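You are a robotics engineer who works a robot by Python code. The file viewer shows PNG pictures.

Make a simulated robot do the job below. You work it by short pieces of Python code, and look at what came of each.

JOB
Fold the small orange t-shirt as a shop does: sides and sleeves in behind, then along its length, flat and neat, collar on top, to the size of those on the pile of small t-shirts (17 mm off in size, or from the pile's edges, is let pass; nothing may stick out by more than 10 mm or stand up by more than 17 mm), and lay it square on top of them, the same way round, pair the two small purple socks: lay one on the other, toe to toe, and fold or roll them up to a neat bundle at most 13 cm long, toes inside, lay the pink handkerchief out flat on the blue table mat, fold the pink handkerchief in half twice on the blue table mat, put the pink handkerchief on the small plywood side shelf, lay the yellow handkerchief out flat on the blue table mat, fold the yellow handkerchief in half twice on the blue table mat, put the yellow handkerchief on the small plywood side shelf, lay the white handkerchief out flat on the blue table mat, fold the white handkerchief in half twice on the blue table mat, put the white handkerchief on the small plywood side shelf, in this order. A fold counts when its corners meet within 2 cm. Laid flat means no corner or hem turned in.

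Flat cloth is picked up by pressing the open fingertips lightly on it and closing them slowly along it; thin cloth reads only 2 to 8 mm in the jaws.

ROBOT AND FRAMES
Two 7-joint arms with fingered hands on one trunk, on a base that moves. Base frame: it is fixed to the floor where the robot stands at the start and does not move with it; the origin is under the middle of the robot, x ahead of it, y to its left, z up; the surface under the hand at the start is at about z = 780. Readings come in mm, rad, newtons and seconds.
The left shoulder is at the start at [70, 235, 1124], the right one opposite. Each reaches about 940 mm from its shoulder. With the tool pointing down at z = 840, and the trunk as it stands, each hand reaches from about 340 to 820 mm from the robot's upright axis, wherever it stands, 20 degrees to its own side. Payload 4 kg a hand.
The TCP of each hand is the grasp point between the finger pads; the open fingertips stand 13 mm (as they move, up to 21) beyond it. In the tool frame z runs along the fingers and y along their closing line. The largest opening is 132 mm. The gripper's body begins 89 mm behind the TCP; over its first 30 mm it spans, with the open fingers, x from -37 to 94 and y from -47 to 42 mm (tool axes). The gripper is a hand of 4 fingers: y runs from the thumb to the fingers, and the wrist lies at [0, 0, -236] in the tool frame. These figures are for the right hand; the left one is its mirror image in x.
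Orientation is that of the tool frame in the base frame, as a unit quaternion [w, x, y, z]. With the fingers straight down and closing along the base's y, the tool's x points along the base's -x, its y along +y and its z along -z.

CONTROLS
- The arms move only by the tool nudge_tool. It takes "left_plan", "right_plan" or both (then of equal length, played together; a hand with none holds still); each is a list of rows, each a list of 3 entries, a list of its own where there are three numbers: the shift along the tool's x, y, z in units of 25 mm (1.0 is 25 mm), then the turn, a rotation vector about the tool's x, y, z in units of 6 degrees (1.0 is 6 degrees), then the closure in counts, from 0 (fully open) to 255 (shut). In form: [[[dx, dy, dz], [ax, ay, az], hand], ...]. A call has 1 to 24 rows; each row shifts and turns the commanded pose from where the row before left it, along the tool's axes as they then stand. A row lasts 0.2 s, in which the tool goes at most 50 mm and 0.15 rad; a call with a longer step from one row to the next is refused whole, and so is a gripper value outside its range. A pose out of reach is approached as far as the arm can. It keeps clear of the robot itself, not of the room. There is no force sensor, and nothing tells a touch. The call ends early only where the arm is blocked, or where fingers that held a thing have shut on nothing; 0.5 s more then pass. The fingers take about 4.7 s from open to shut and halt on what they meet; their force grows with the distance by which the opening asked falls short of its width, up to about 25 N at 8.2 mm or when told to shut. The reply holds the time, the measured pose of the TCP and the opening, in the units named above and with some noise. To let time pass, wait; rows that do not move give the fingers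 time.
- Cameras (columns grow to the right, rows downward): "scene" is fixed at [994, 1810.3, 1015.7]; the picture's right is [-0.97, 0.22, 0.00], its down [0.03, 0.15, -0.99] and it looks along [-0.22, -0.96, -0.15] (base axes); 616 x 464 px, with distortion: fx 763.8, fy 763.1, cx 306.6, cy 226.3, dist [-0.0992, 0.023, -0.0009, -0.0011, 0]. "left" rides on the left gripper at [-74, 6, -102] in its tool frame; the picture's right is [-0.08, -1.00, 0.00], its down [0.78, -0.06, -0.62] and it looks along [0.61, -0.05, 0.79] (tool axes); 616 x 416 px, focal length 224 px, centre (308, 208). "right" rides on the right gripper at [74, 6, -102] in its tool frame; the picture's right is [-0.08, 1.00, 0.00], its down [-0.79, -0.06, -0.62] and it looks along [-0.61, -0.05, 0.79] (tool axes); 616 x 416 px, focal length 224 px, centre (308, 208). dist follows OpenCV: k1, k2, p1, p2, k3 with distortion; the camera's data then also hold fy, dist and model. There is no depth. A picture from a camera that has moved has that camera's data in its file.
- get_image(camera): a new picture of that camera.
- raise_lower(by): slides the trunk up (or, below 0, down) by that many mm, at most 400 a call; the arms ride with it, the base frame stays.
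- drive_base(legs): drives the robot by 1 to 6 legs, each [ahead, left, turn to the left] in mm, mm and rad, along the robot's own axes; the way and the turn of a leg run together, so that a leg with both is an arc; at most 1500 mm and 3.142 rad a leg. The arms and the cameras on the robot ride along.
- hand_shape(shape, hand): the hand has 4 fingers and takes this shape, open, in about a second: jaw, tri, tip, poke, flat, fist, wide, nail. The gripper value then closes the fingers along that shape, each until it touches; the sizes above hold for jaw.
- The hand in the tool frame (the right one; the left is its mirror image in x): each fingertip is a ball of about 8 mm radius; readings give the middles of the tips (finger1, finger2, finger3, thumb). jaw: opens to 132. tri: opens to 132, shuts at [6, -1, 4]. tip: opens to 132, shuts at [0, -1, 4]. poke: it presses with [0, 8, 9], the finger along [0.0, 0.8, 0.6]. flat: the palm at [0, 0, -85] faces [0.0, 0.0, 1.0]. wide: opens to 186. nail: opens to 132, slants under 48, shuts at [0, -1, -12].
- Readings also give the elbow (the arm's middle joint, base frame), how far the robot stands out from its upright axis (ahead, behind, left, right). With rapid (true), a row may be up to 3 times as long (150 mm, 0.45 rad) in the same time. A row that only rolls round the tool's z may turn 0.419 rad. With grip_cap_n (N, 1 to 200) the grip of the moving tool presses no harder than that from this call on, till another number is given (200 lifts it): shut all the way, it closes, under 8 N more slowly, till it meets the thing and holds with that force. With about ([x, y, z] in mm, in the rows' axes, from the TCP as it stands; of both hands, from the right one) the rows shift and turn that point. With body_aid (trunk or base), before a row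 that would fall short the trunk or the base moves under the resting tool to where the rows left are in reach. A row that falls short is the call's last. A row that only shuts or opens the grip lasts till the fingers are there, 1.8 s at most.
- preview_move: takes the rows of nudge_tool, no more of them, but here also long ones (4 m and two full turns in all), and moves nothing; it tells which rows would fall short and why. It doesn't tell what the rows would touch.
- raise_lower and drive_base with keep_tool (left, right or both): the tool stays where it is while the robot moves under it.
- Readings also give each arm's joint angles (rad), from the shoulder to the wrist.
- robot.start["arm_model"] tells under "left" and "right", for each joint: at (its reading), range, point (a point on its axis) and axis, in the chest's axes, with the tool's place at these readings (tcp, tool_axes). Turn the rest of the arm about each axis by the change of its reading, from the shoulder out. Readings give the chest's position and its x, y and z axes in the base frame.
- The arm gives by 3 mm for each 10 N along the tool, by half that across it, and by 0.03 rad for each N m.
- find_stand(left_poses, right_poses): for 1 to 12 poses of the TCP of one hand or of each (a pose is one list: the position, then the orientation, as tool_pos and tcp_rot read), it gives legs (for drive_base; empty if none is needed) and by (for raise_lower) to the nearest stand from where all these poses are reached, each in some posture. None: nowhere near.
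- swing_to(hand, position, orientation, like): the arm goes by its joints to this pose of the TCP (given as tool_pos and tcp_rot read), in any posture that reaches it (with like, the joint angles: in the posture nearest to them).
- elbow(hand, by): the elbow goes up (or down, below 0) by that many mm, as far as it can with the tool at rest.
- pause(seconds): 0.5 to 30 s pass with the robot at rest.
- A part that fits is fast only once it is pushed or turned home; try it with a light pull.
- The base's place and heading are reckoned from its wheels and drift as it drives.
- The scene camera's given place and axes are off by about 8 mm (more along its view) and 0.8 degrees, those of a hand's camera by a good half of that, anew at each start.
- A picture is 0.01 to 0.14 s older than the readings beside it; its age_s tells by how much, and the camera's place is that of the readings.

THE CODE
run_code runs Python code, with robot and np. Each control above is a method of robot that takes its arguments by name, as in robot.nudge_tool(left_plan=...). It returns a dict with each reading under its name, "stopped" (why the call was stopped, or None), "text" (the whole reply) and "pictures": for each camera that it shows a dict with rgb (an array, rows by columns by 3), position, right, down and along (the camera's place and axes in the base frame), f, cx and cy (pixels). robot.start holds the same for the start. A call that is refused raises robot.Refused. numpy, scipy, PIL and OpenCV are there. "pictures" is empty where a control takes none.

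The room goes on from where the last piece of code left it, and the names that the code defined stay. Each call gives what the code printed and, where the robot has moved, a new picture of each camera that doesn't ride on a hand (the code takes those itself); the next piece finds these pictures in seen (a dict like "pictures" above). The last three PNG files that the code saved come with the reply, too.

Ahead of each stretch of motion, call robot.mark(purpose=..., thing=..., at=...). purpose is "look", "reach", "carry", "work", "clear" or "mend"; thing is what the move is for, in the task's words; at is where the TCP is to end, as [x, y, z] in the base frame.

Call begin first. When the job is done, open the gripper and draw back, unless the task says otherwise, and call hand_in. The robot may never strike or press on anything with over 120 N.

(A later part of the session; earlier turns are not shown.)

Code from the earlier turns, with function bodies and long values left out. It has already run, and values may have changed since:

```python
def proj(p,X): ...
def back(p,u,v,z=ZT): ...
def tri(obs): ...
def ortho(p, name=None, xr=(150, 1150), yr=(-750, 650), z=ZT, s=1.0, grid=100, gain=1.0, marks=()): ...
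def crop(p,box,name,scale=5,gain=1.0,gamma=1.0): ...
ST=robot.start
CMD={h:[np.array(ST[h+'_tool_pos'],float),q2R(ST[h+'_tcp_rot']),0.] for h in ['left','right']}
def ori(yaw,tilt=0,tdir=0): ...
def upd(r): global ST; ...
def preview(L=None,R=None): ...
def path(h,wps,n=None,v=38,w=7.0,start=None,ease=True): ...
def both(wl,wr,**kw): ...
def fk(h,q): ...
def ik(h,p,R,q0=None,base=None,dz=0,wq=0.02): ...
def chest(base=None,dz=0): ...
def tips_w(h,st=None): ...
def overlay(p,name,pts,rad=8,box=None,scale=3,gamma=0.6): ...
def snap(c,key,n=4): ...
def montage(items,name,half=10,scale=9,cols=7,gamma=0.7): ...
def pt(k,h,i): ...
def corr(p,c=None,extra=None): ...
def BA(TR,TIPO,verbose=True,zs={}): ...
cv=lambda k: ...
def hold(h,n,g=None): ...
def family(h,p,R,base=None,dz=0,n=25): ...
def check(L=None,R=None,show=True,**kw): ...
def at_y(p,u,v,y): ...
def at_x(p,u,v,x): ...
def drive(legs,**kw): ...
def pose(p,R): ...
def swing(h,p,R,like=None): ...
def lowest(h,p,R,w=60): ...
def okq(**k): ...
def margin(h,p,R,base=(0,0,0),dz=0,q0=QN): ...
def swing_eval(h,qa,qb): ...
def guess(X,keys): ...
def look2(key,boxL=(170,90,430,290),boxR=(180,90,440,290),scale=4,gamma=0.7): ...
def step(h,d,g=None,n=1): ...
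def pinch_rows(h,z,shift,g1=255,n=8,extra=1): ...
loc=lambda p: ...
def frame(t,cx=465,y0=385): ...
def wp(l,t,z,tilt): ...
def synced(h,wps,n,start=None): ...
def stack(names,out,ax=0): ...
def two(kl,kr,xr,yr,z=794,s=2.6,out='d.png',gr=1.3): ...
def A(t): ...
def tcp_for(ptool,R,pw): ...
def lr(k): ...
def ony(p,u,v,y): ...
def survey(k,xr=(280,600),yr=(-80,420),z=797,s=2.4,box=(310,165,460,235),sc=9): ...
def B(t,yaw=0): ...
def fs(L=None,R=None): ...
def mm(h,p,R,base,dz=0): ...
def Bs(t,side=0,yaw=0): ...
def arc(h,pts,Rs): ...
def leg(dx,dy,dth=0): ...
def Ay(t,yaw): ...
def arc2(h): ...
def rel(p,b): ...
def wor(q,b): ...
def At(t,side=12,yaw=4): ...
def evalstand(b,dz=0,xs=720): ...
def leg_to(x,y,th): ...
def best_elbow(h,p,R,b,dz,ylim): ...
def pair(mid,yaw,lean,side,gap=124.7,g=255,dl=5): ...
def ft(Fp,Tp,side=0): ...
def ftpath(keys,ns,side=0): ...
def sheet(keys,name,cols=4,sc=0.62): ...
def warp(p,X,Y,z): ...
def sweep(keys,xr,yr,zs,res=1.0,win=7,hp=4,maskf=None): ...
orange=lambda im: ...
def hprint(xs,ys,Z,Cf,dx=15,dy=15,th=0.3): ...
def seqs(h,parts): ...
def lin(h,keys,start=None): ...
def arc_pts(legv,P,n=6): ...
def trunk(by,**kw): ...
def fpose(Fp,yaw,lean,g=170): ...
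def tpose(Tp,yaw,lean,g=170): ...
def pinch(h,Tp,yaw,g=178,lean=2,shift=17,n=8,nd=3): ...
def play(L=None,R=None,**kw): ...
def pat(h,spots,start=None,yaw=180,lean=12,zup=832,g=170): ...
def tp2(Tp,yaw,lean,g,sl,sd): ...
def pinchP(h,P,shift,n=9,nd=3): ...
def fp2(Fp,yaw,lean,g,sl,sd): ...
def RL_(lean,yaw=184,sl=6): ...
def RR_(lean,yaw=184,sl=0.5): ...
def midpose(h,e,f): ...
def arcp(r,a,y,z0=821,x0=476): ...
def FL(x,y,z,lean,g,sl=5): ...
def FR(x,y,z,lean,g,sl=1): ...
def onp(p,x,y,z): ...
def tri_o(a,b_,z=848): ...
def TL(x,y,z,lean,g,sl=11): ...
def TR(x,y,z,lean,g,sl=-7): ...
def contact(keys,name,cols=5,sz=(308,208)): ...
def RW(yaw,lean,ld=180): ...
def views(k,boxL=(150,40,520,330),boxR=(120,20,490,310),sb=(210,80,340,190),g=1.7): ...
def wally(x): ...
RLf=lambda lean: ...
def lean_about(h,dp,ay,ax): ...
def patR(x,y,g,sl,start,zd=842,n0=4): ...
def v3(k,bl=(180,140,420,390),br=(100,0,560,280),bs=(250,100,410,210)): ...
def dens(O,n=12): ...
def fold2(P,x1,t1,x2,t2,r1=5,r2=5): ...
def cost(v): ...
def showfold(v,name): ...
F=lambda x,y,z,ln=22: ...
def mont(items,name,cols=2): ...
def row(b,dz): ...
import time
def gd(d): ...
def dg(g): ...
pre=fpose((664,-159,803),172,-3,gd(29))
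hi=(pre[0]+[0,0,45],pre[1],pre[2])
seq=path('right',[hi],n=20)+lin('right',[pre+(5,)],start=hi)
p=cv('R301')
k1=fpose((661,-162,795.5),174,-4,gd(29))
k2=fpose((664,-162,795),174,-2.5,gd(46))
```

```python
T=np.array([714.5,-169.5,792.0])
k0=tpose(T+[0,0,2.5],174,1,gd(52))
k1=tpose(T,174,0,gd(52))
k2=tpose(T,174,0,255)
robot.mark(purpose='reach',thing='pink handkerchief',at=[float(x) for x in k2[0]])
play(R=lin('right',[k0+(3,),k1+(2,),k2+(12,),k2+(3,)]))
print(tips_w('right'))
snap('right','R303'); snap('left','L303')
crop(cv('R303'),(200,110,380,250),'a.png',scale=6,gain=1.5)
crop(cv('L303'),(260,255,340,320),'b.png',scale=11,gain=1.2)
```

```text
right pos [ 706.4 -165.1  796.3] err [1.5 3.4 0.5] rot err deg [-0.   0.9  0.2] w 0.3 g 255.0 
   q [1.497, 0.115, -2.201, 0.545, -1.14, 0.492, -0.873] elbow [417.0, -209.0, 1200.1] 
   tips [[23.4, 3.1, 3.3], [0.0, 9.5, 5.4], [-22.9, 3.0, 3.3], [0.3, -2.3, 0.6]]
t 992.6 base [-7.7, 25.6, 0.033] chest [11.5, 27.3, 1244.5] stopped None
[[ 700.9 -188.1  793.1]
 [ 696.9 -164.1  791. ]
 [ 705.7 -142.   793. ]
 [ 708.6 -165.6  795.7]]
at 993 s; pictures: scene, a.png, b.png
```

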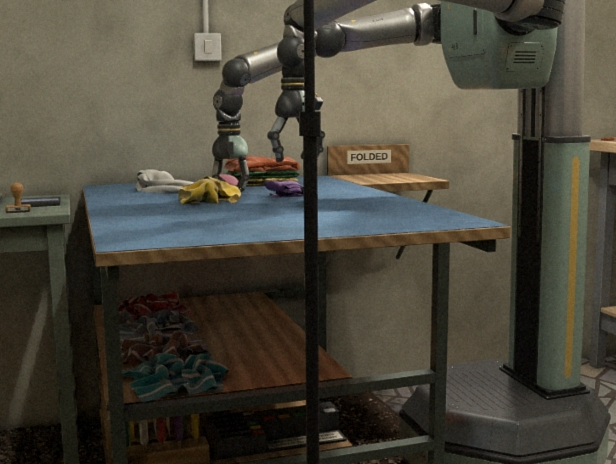

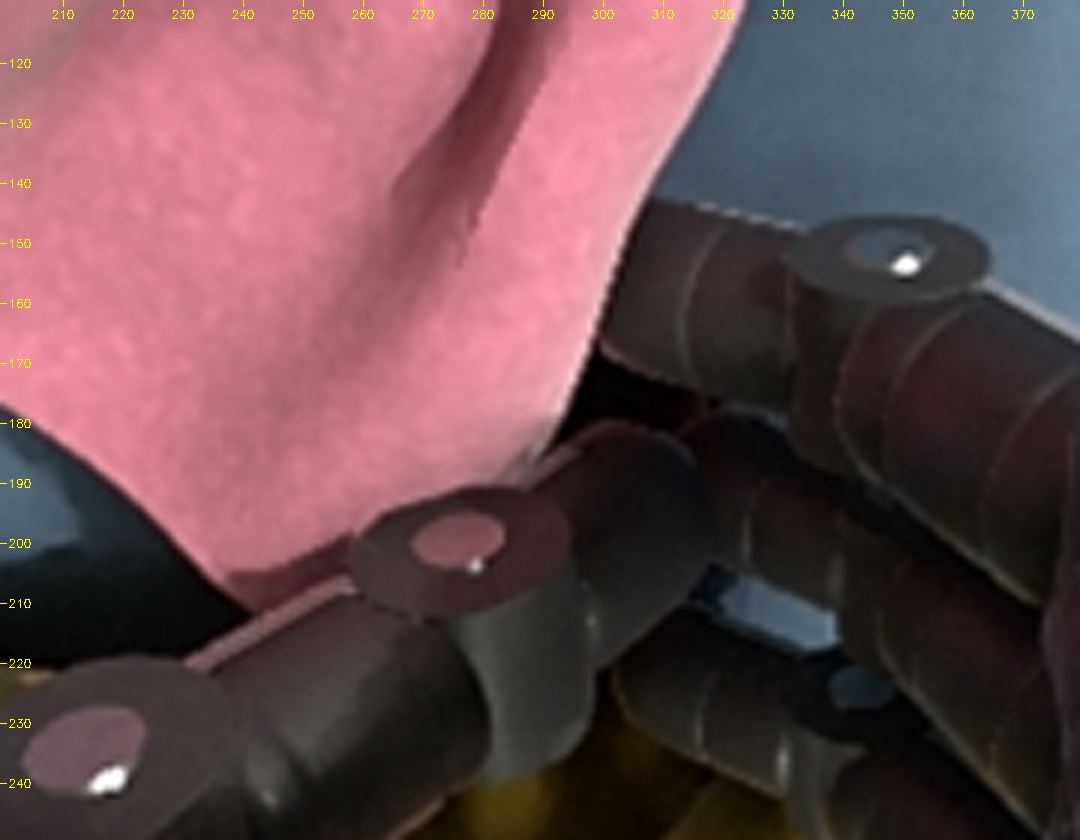

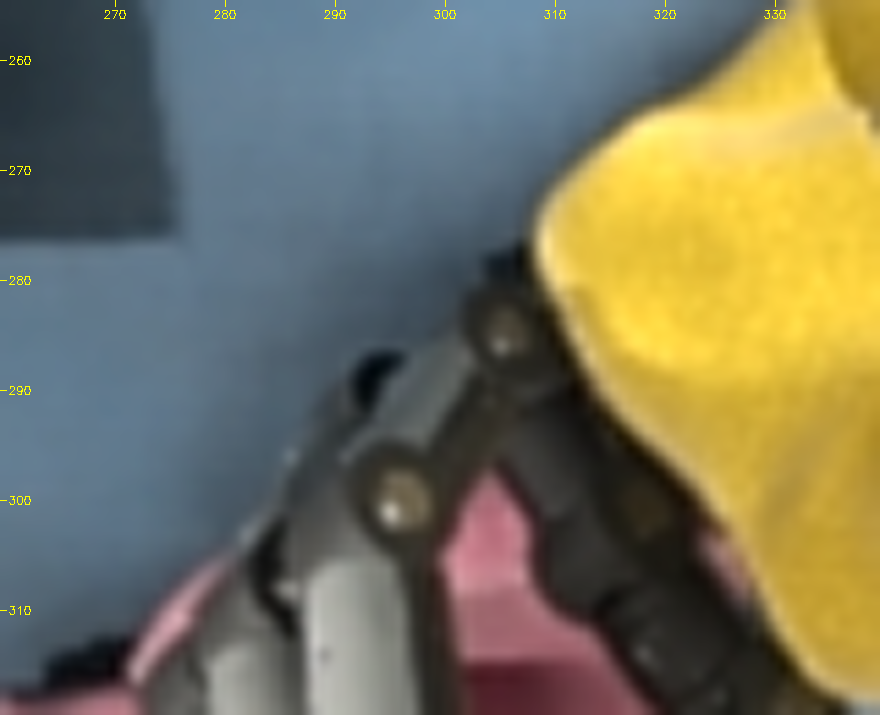

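```python
p0,R0,g0=CMD['right']
up=(p0+[-22,0,40],R0,255)
robot.mark(purpose='carry',thing='pink handkerchief',at=[float(x) for x in up[0]])
play(R=lin('right',[(p0+[-3,0,10],R0,255,2),up+(3,)]))
print(tips_w('right'))
snap('right','R304'); snap('left','L304')
crop(cv('R304'),(150,40,420,270),'a.png',scale=4,gain=1.5)
crop(cv('L304'),(250,255,340,345),'b.png',scale=10,gain=1.2)
```

```text
right pos [ 683.4 -165.2  835. ] err [ 0.5  3.3 -0.8] rot err deg [0.2 0.3 0.2] w 0.0 g 255.0 
   q [1.578, 0.309, -1.979, 0.897, -1.241, 0.25, -0.805] elbow [413.9, -273.0, 1234.2] 
   tips [[23.4, 3.1, 3.3], [0.6, 10.8, 5.7], [-23.6, 1.4, 2.5], [-0.4, -3.2, -0.1]]
t 994.1 base [-7.8, 25.6, 0.033] chest [11.6, 26.9, 1244.7] stopped None
[[ 678.  -188.2  831.7]
 [ 672.6 -164.7  829.4]
 [ 684.4 -141.6  832.6]
 [ 686.6 -165.1  835.1]]
at 994 s; pictures: scene, a.png, b.png
```

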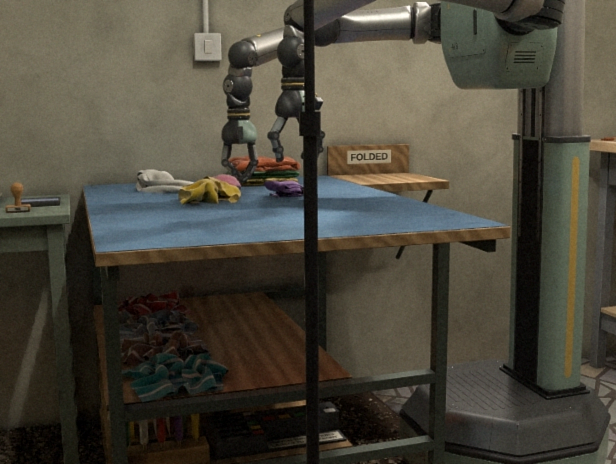

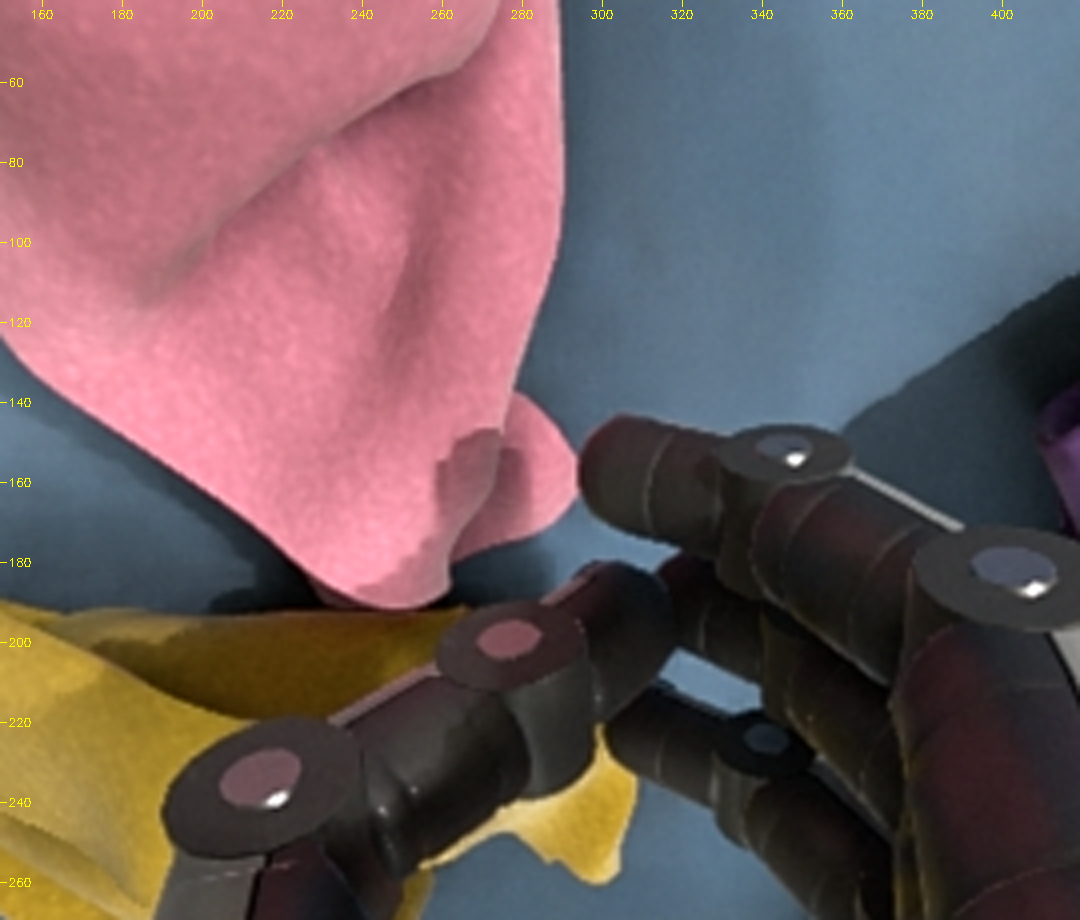

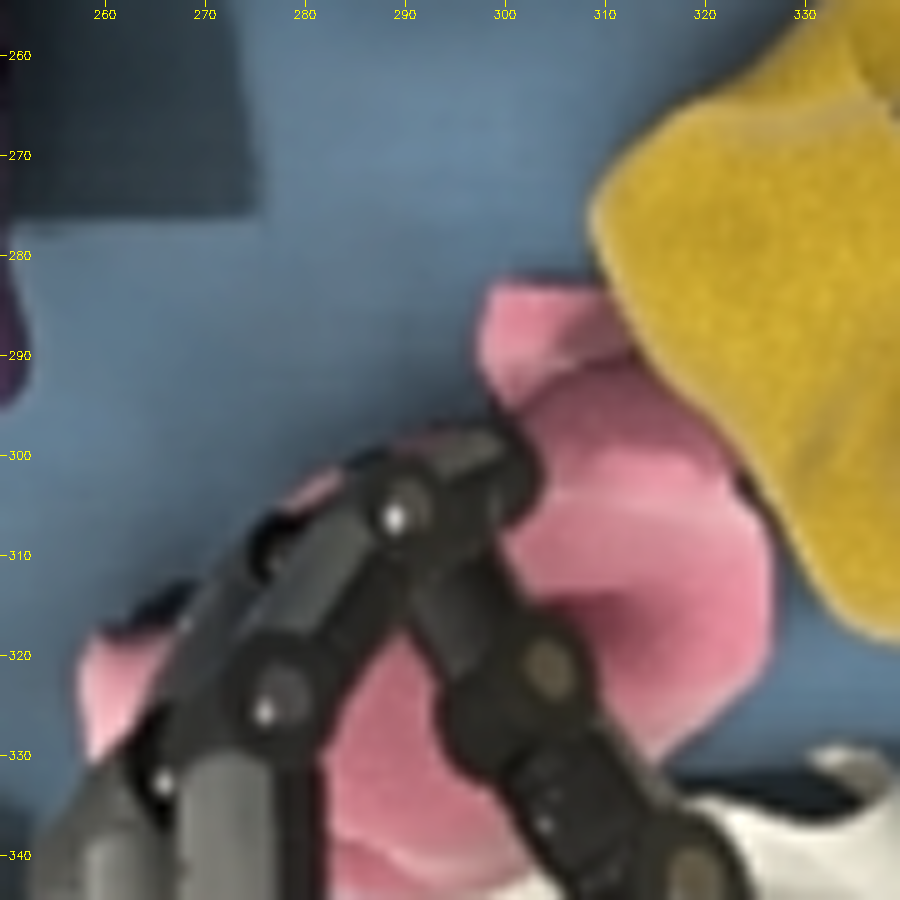

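```python
p=cv('R304'); q=cv('L304')
ortho(p,'a.png',xr=(650,800),yr=(-290,-110),z=786,s=6,grid=25,gain=1.5)
ortho(q,'b.png',xr=(650,800),yr=(-290,-110),z=786,s=6,grid=25,gain=1.1)
print(back(q,298.5,283,785),back(p,295,158,785))
```

```text
[ 691.3 -163.6  785. ] [ 691.4 -166.7  785. ]
at 994 s; pictures: a.png, b.png
```

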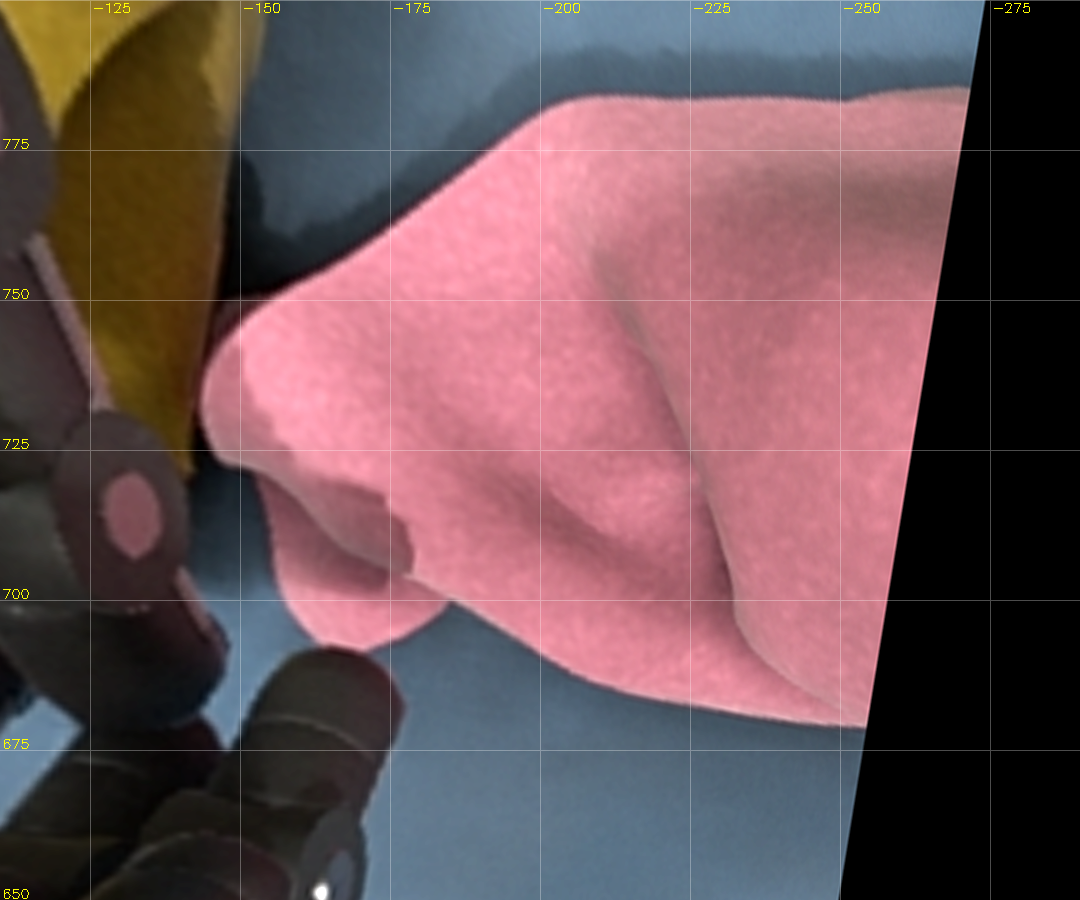

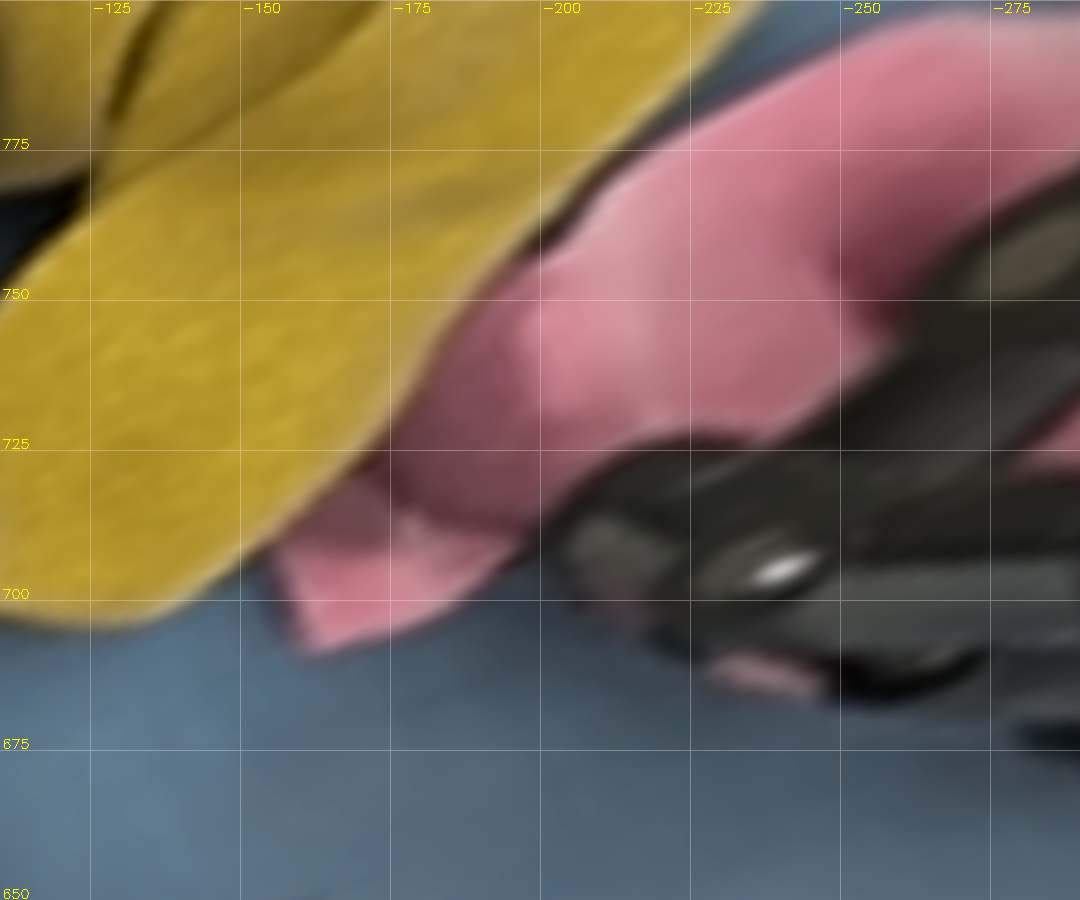

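```python
B=ST['robot x, y, heading']
for dz in (0,-30,-60,-90):
    print(dz,[mm('right',*tpose(T_,162,0,255)[:2],B,dz) for T_ in [(725,-175,790),(735,-180,790)]], [mm('right',np.array(P_,float),ori(y_),B,dz) for P_,y_ in [((520,0,1170),180),((520,0,1130),180),((600,-60,1150),162)]],
      [mm('left',np.array(P_,float),ori(180),B,dz) for P_ in [(380,200,795),(630,200,795),(500,100,1100)]])
print(ST['trunk travel left (down, up)'])
```

```text
0 [0.18, 0.0] [0.35, 0.35, 0.25] [0.35, 0.35, 0.35]
-30 [0.29, 0.1] [0.35, 0.35, 0.21] [0.33, 0.35, 0.35]
-60 [0.3, 0.18] [0.32, 0.35, 0.15] [0.28, 0.35, 0.35]
-90 [0.28, 0.22] [0.27, 0.33, 0.06] [0.24, 0.35, 0.35]
[-723.0, 217.0]
at 994 s; pictures: none, as the robot has not moved
```

```python
robot.mark(purpose='mend',thing='pink handkerchief',at=[706,-170,799])
trunk(-45,keep_tool='both')
k0=fpose((674,-160,815),163,-4,gd(29))
k1=fpose((674,-160,796),163,-4,gd(29))
k2=fpose((679,-162,795.5),163,-2.5,gd(56))
play(R=lin('right',[k0+(5,),k1+(3,),k2+(8,)]))
print(tips_w('right'))
snap('right','R305'); snap('left','L305')
crop(cv('R305'),(190,100,390,250),'a.png',scale=5,gain=1.5)
ortho(cv('R305'),'b.png',xr=(650,800),yr=(-260,-110),z=785,s=6,grid=25,gain=1.5,marks=tips_w('right'))
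```

```text
the held thing left the tool; the commanded pose is now the measured one [11.2, 26.9, 1211.6] [-688.0, 252.0]
right pos [ 706.1 -171.3  800.3] err [ 0.8 -1.3  1. ] rot err deg [-0.2  0.9 -0.1] w 36.8 g 181.5909090909091 
   q [1.564, 0.099, -2.283, 0.525, -1.192, 0.63, -0.702] elbow [419.0, -204.9, 1186.1] 
   tips [[23.1, 27.0, 5.0], [0.4, 25.8, 5.7], [-22.8, 25.3, 4.7], [-0.1, -28.0, 3.9]]
t 999.9 base [-7.8, 25.6, 0.033] chest [11.4, 27.0, 1210.3] stopped None
[[ 673.3 -185.4  797. ]
 [ 681.  -164.1  796.1]
 [ 688.4 -142.   796.9]
 [ 732.6 -179.4  794.8]]
at 1000 s; pictures: scene, a.png, b.png
```

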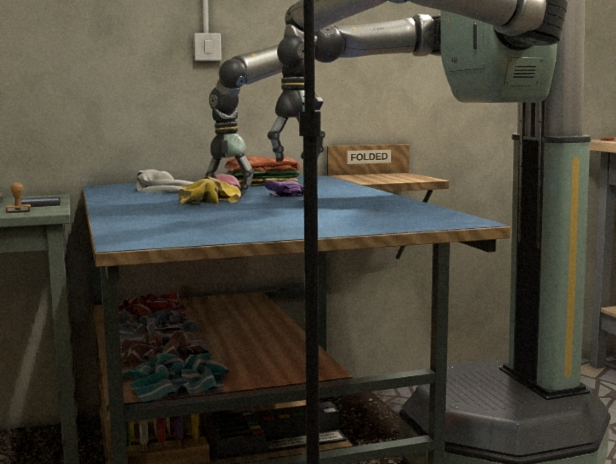

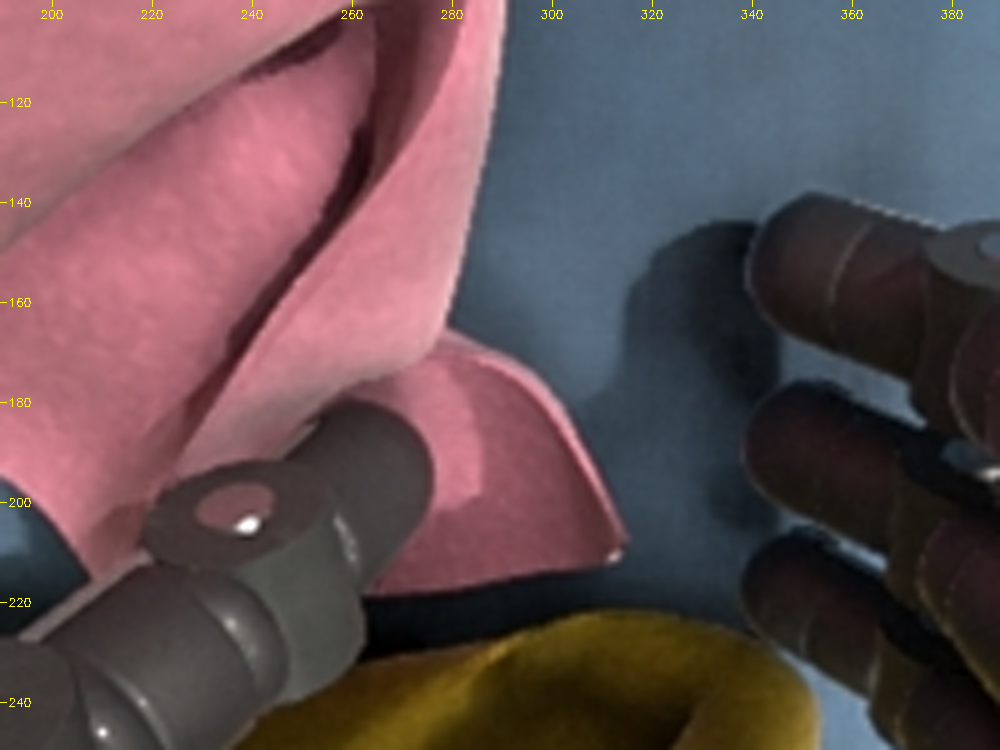

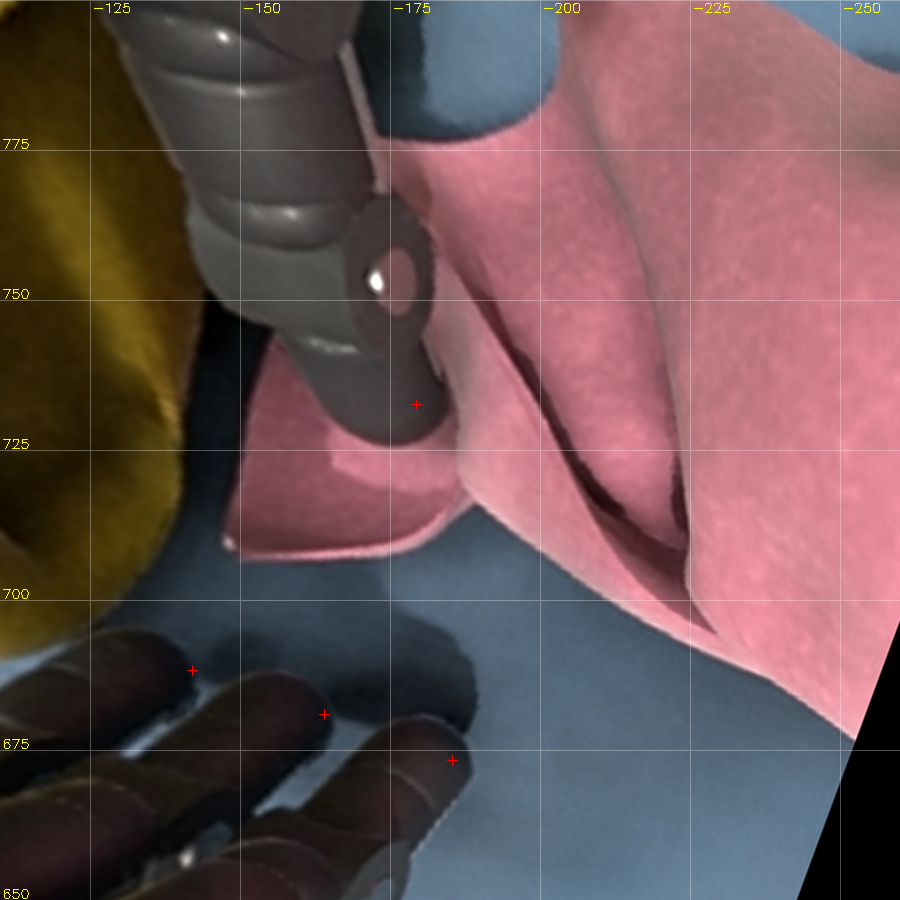

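```python
crop(cv('L305'),(265,255,345,325),'a.png',scale=12,gain=1.2)
p=cv('R305')
for z in (785,790,795,800,805):
    X=back(p,314,210,z); print(X,proj(cv('L305'),X))
```

```text
[ 708.2 -148.3  785. ] [311.7 280.2]
[ 707.3 -152.1  790. ] [310.3 283.9]
[ 706.4 -155.9  795. ] [308.8 287.6]
[ 705.5 -159.8  800. ] [307.4 291.3]
[ 704.5 -163.6  805. ] [305.9 295. ]
at 1000 s; pictures: a.png
```

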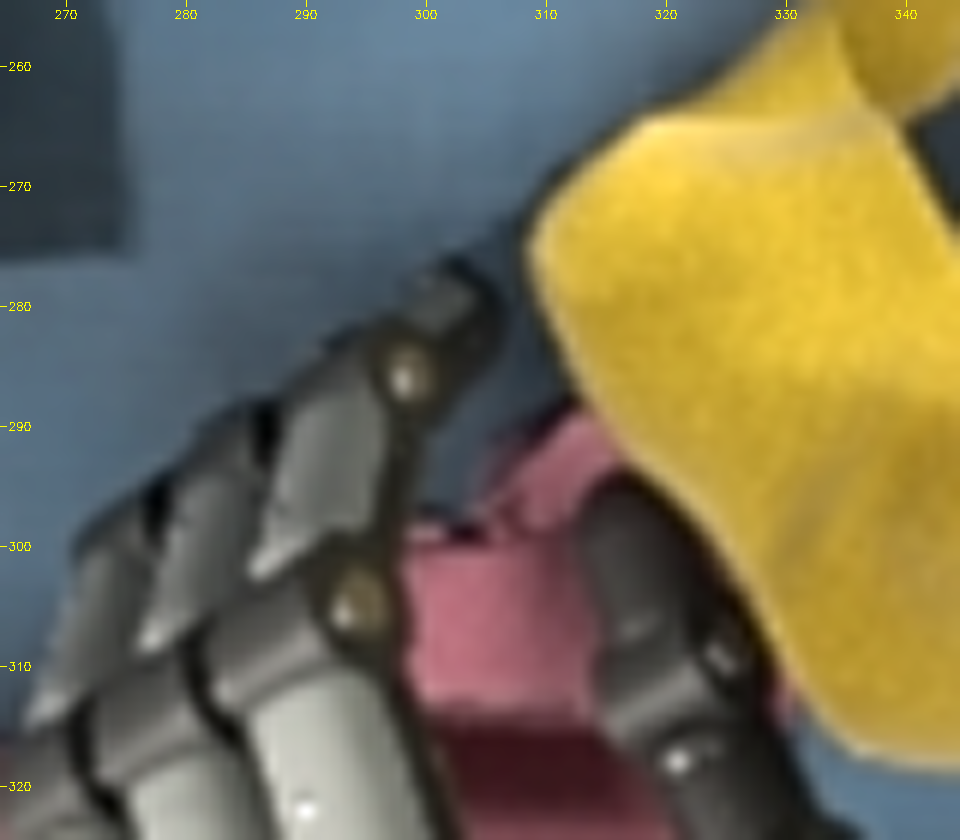

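```python
T=np.array([731.5,-177,789.5])
k1=tpose(T,161,3,gd(56))
k2=tpose(T+[0,0,0.5],161,2,255)
robot.mark(purpose='reach',thing='pink handkerchief',at=[float(x) for x in k2[0]])
play(R=lin('right',[k1+(2,),k2+(12,),k2+(3,)]))
print(tips_w('right'))
snap('right','R306'); snap('left','L306')
crop(cv('R306'),(190,100,390,270),'a.png',scale=5,gain=1.5)
```

```text
right hand would fall short: row 12 (row 12: joint 3 at its end (1 is at the shoulder); short by 4.0 mm and 0.0 rad; another posture of the arm reaches the last pose; with body_aid the robot looks for a place from which the rows are in reach)
Traceback (most recent call last):
  File "code415", line 5, in <module>
    play(R=lin('right',[k1+(2,),k2+(12,),k2+(3,)]))
    ~~~~^^^^^^^^^^^^^^^^^^^^^^^^^^^^^^^^^^^^^^^^^^^
  File "code184", line 12, in play
    return _play0(L=O.get('left'),R=O.get('right'),**kw)
  File "code12", line 16, in play
    raise RuntimeError('not run: preview fails at chunk %d'%i)
RuntimeError: not run: preview fails at chunk 0
at 1000 s; pictures: scene
```

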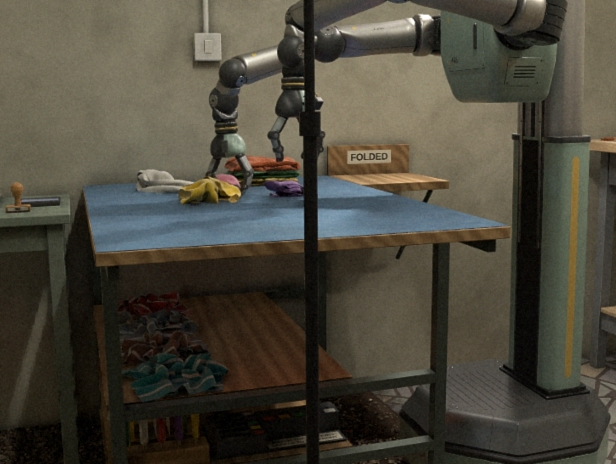

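```python
k1=tpose(np.array([731.5,-177,789.5]),161,2.5,gd(56))
k2=tpose(np.array([723,-174,790.0]),161,-2,255)
seq=lin('right',[k1+(2,),k2+(12,),k2+(3,)])
print([round(tips,1) for tips in [ (s[0]+s[1].apply([0,dg(s[2])/2-0.7,5.0]))[2] for s in seq]])
robot.mark(purpose='reach',thing='pink handkerchief',at=[float(x) for x in k2[0]])
play(R=seq)
print(tips_w('right'))
snap('right','R306'); snap('left','L306')
crop(cv('R306'),(190,100,390,270),'a.png',scale=5,gain=1.5)
```

```text
[np.float64(793.1), np.float64(790.7), np.float64(790.4), np.float64(790.1), np.float64(789.8), np.float64(789.6), np.float64(789.3), np.float64(789.1), np.float64(788.9), np.float64(788.7), np.float64(788.5), np.float64(788.4), np.float64(788.3), np.float64(788.2), np.float64(788.2), np.float64(788.2), np.float64(788.2)]
right pos [ 713.6 -171.4  796.4] err [-0.1 -0.6  2.9] rot err deg [-0.2  0.1  0. ] w 3.8 g 255.0 
   q [1.566, 0.206, -2.082, 0.695, -1.19, 0.346, -0.637] elbow [418.1, -237.9, 1191.9] 
   tips [[23.4, 2.7, 3.1], [-0.2, 10.3, 5.0], [-22.8, 3.7, 2.6], [-0.4, -8.4, 0.9]]
t 1003.9 base [-7.7, 25.6, 0.033] chest [11.1, 27.2, 1209.9] stopped None
[[ 703.5 -192.7  793.3]
 [ 704.1 -167.9  791.1]
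 [ 717.6 -148.7  793.6]
 [ 721.7 -173.8  795.8]]
at 1008 s; pictures: scene, a.png
```

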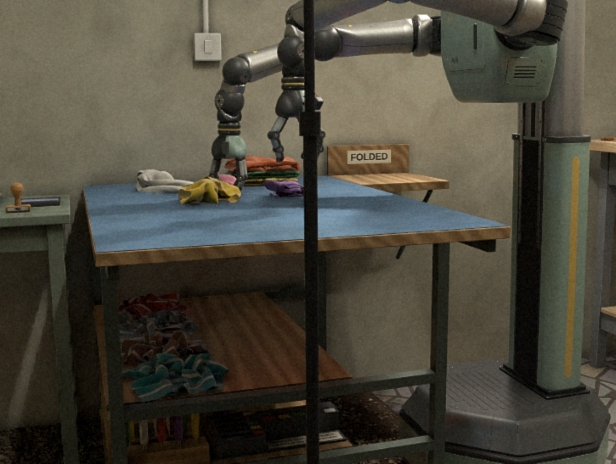

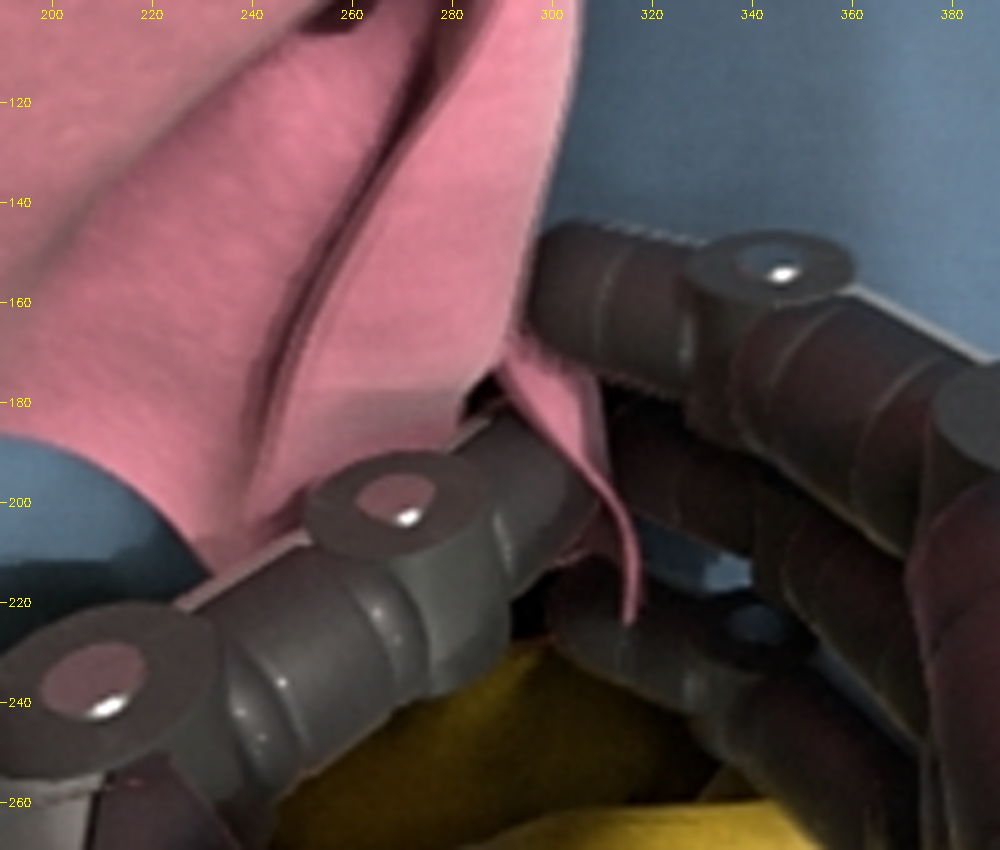

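```python
p0,R0,_=CMD['right']
wr=[(p0+[-6,-3,60],R0,255),((680,-185,1000),ori(168),255),((635,-160,1140),ori(175),255),((575,-20,1175),ori(180),255)]
wl=[((580,150,930),ori(192,20,270),60),((570,245,960),ori(180,62,270),60)]
L,R=both(wl,wr,n=30)
print(check(L=L,R=R) if False else '')
robot.mark(purpose='carry',thing='pink handkerchief',at=[575,-20,1175])
play(L=L,R=R)
robot.pause(seconds=1.5)
snap('right','R307',2); snap('left','L307',2); snap('scene','S307',2); lr('307')
crop(cv('S307'),(200,20,380,220),'a.png',scale=5,gain=1.3)
```

```text
left pos [570.4 247.2 958.8] err [ 0.4  2.2 -1.2] rot err deg [-0.2  0.   0.1] w 100.4 g 60 
   q [1.566, 1.04, -1.794, 1.492, -0.663, 0.944, -0.796] elbow [248.0, 555.9, 1201.1] 
   tips [[-23.0, 58.1, 6.4], [-0.1, 57.5, 4.8], [23.1, 57.7, 6.3], [-0.4, -58.8, 4.2]]
right pos [ 573.1  -18.6 1175.9] err [-1.9  1.4  0.9] rot err deg [-0.1 -0.2 -0.2] w 1.0 g 255 
   q [2.478, 0.072, -2.236, 1.321, -1.306, 0.988, -0.461] elbow [301.0, -199.1, 1470.9] 
   tips [[23.8, 0.5, 1.6], [0.6, 9.8, 5.5], [-23.4, 1.1, 2.0], [0.3, -7.3, 1.5]]
t 1016.1 base [-7.7, 25.6, 0.033] chest [10.1, 29.5, 1209.6] stopped None
at 1021 s; pictures: scene, lr.png, a.png
```

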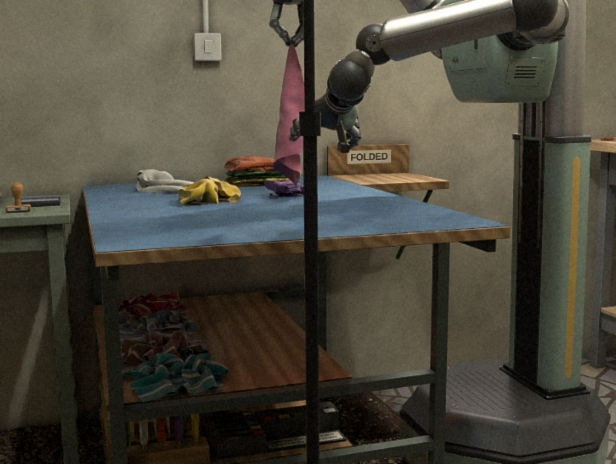

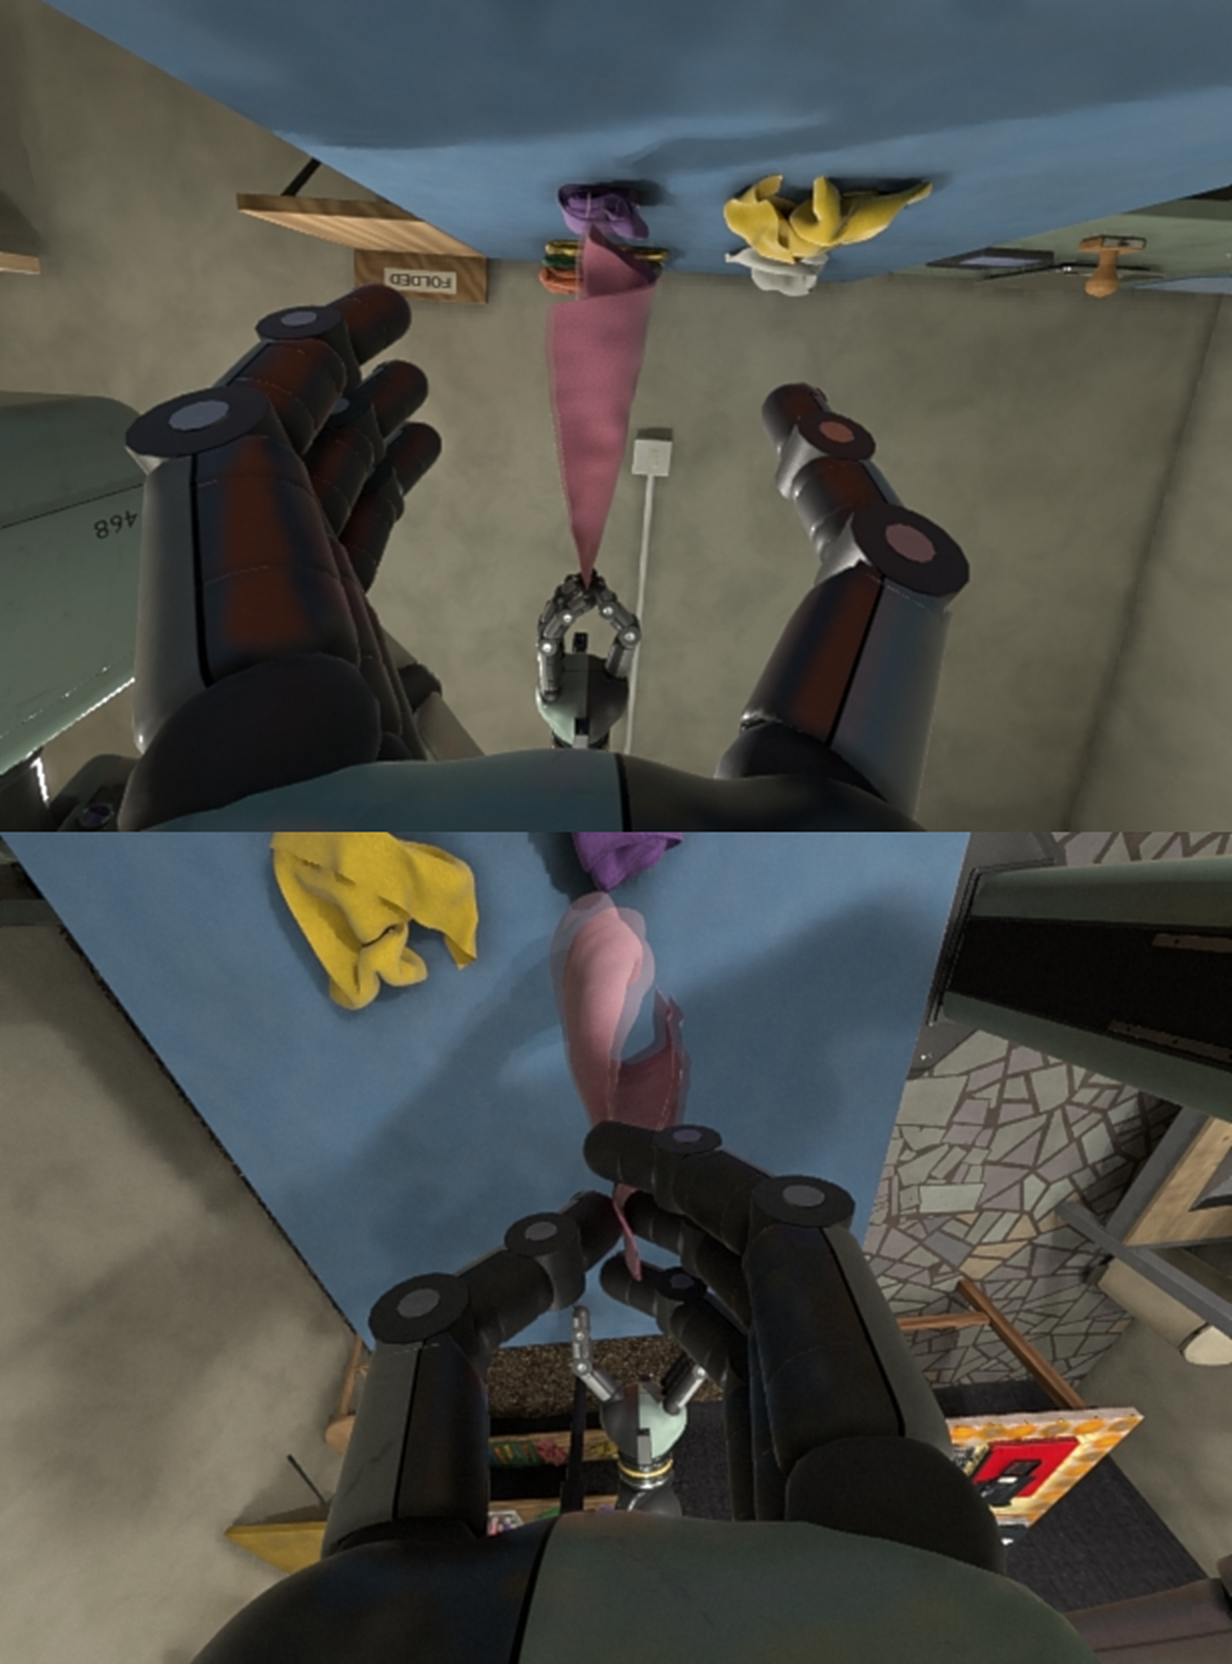

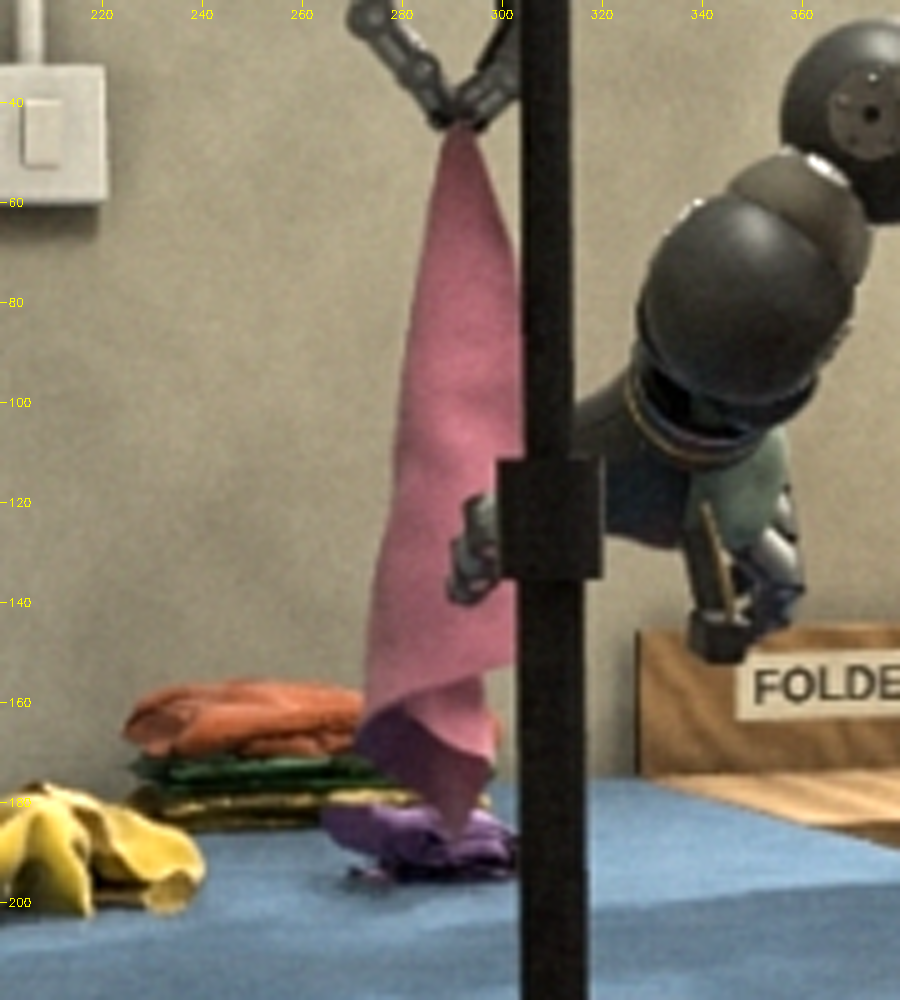

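```python
time.sleep(2.0)
for i in range(2):
    snap('right','R308_%d'%i,1); snap('left','L308_%d'%i,1); snap('scene','S308_%d'%i,1)
mont([('L308_0',(250,90,350,300),5,1.5),('L308_1',(250,90,350,300),5,1.5)],'a.png')
mont([('R308_0',(255,15,365,170),6,1.5),('R308_1',(255,15,365,170),6,1.5)],'b.png')
crop(cv('S308_1'),(255,120,325,200),'c.png',scale=10,gain=1.3)
print(tri([(cv('L308_1'),295,112),(cv('S308_1'),290,188)]))
```

```text
(array([ 546.4, -214.4,  799.2]), [array([-0.8, -1.7]), array([-0.9, -1.3])])
at 1027 s; pictures: _t.png, b.png, c.png
```

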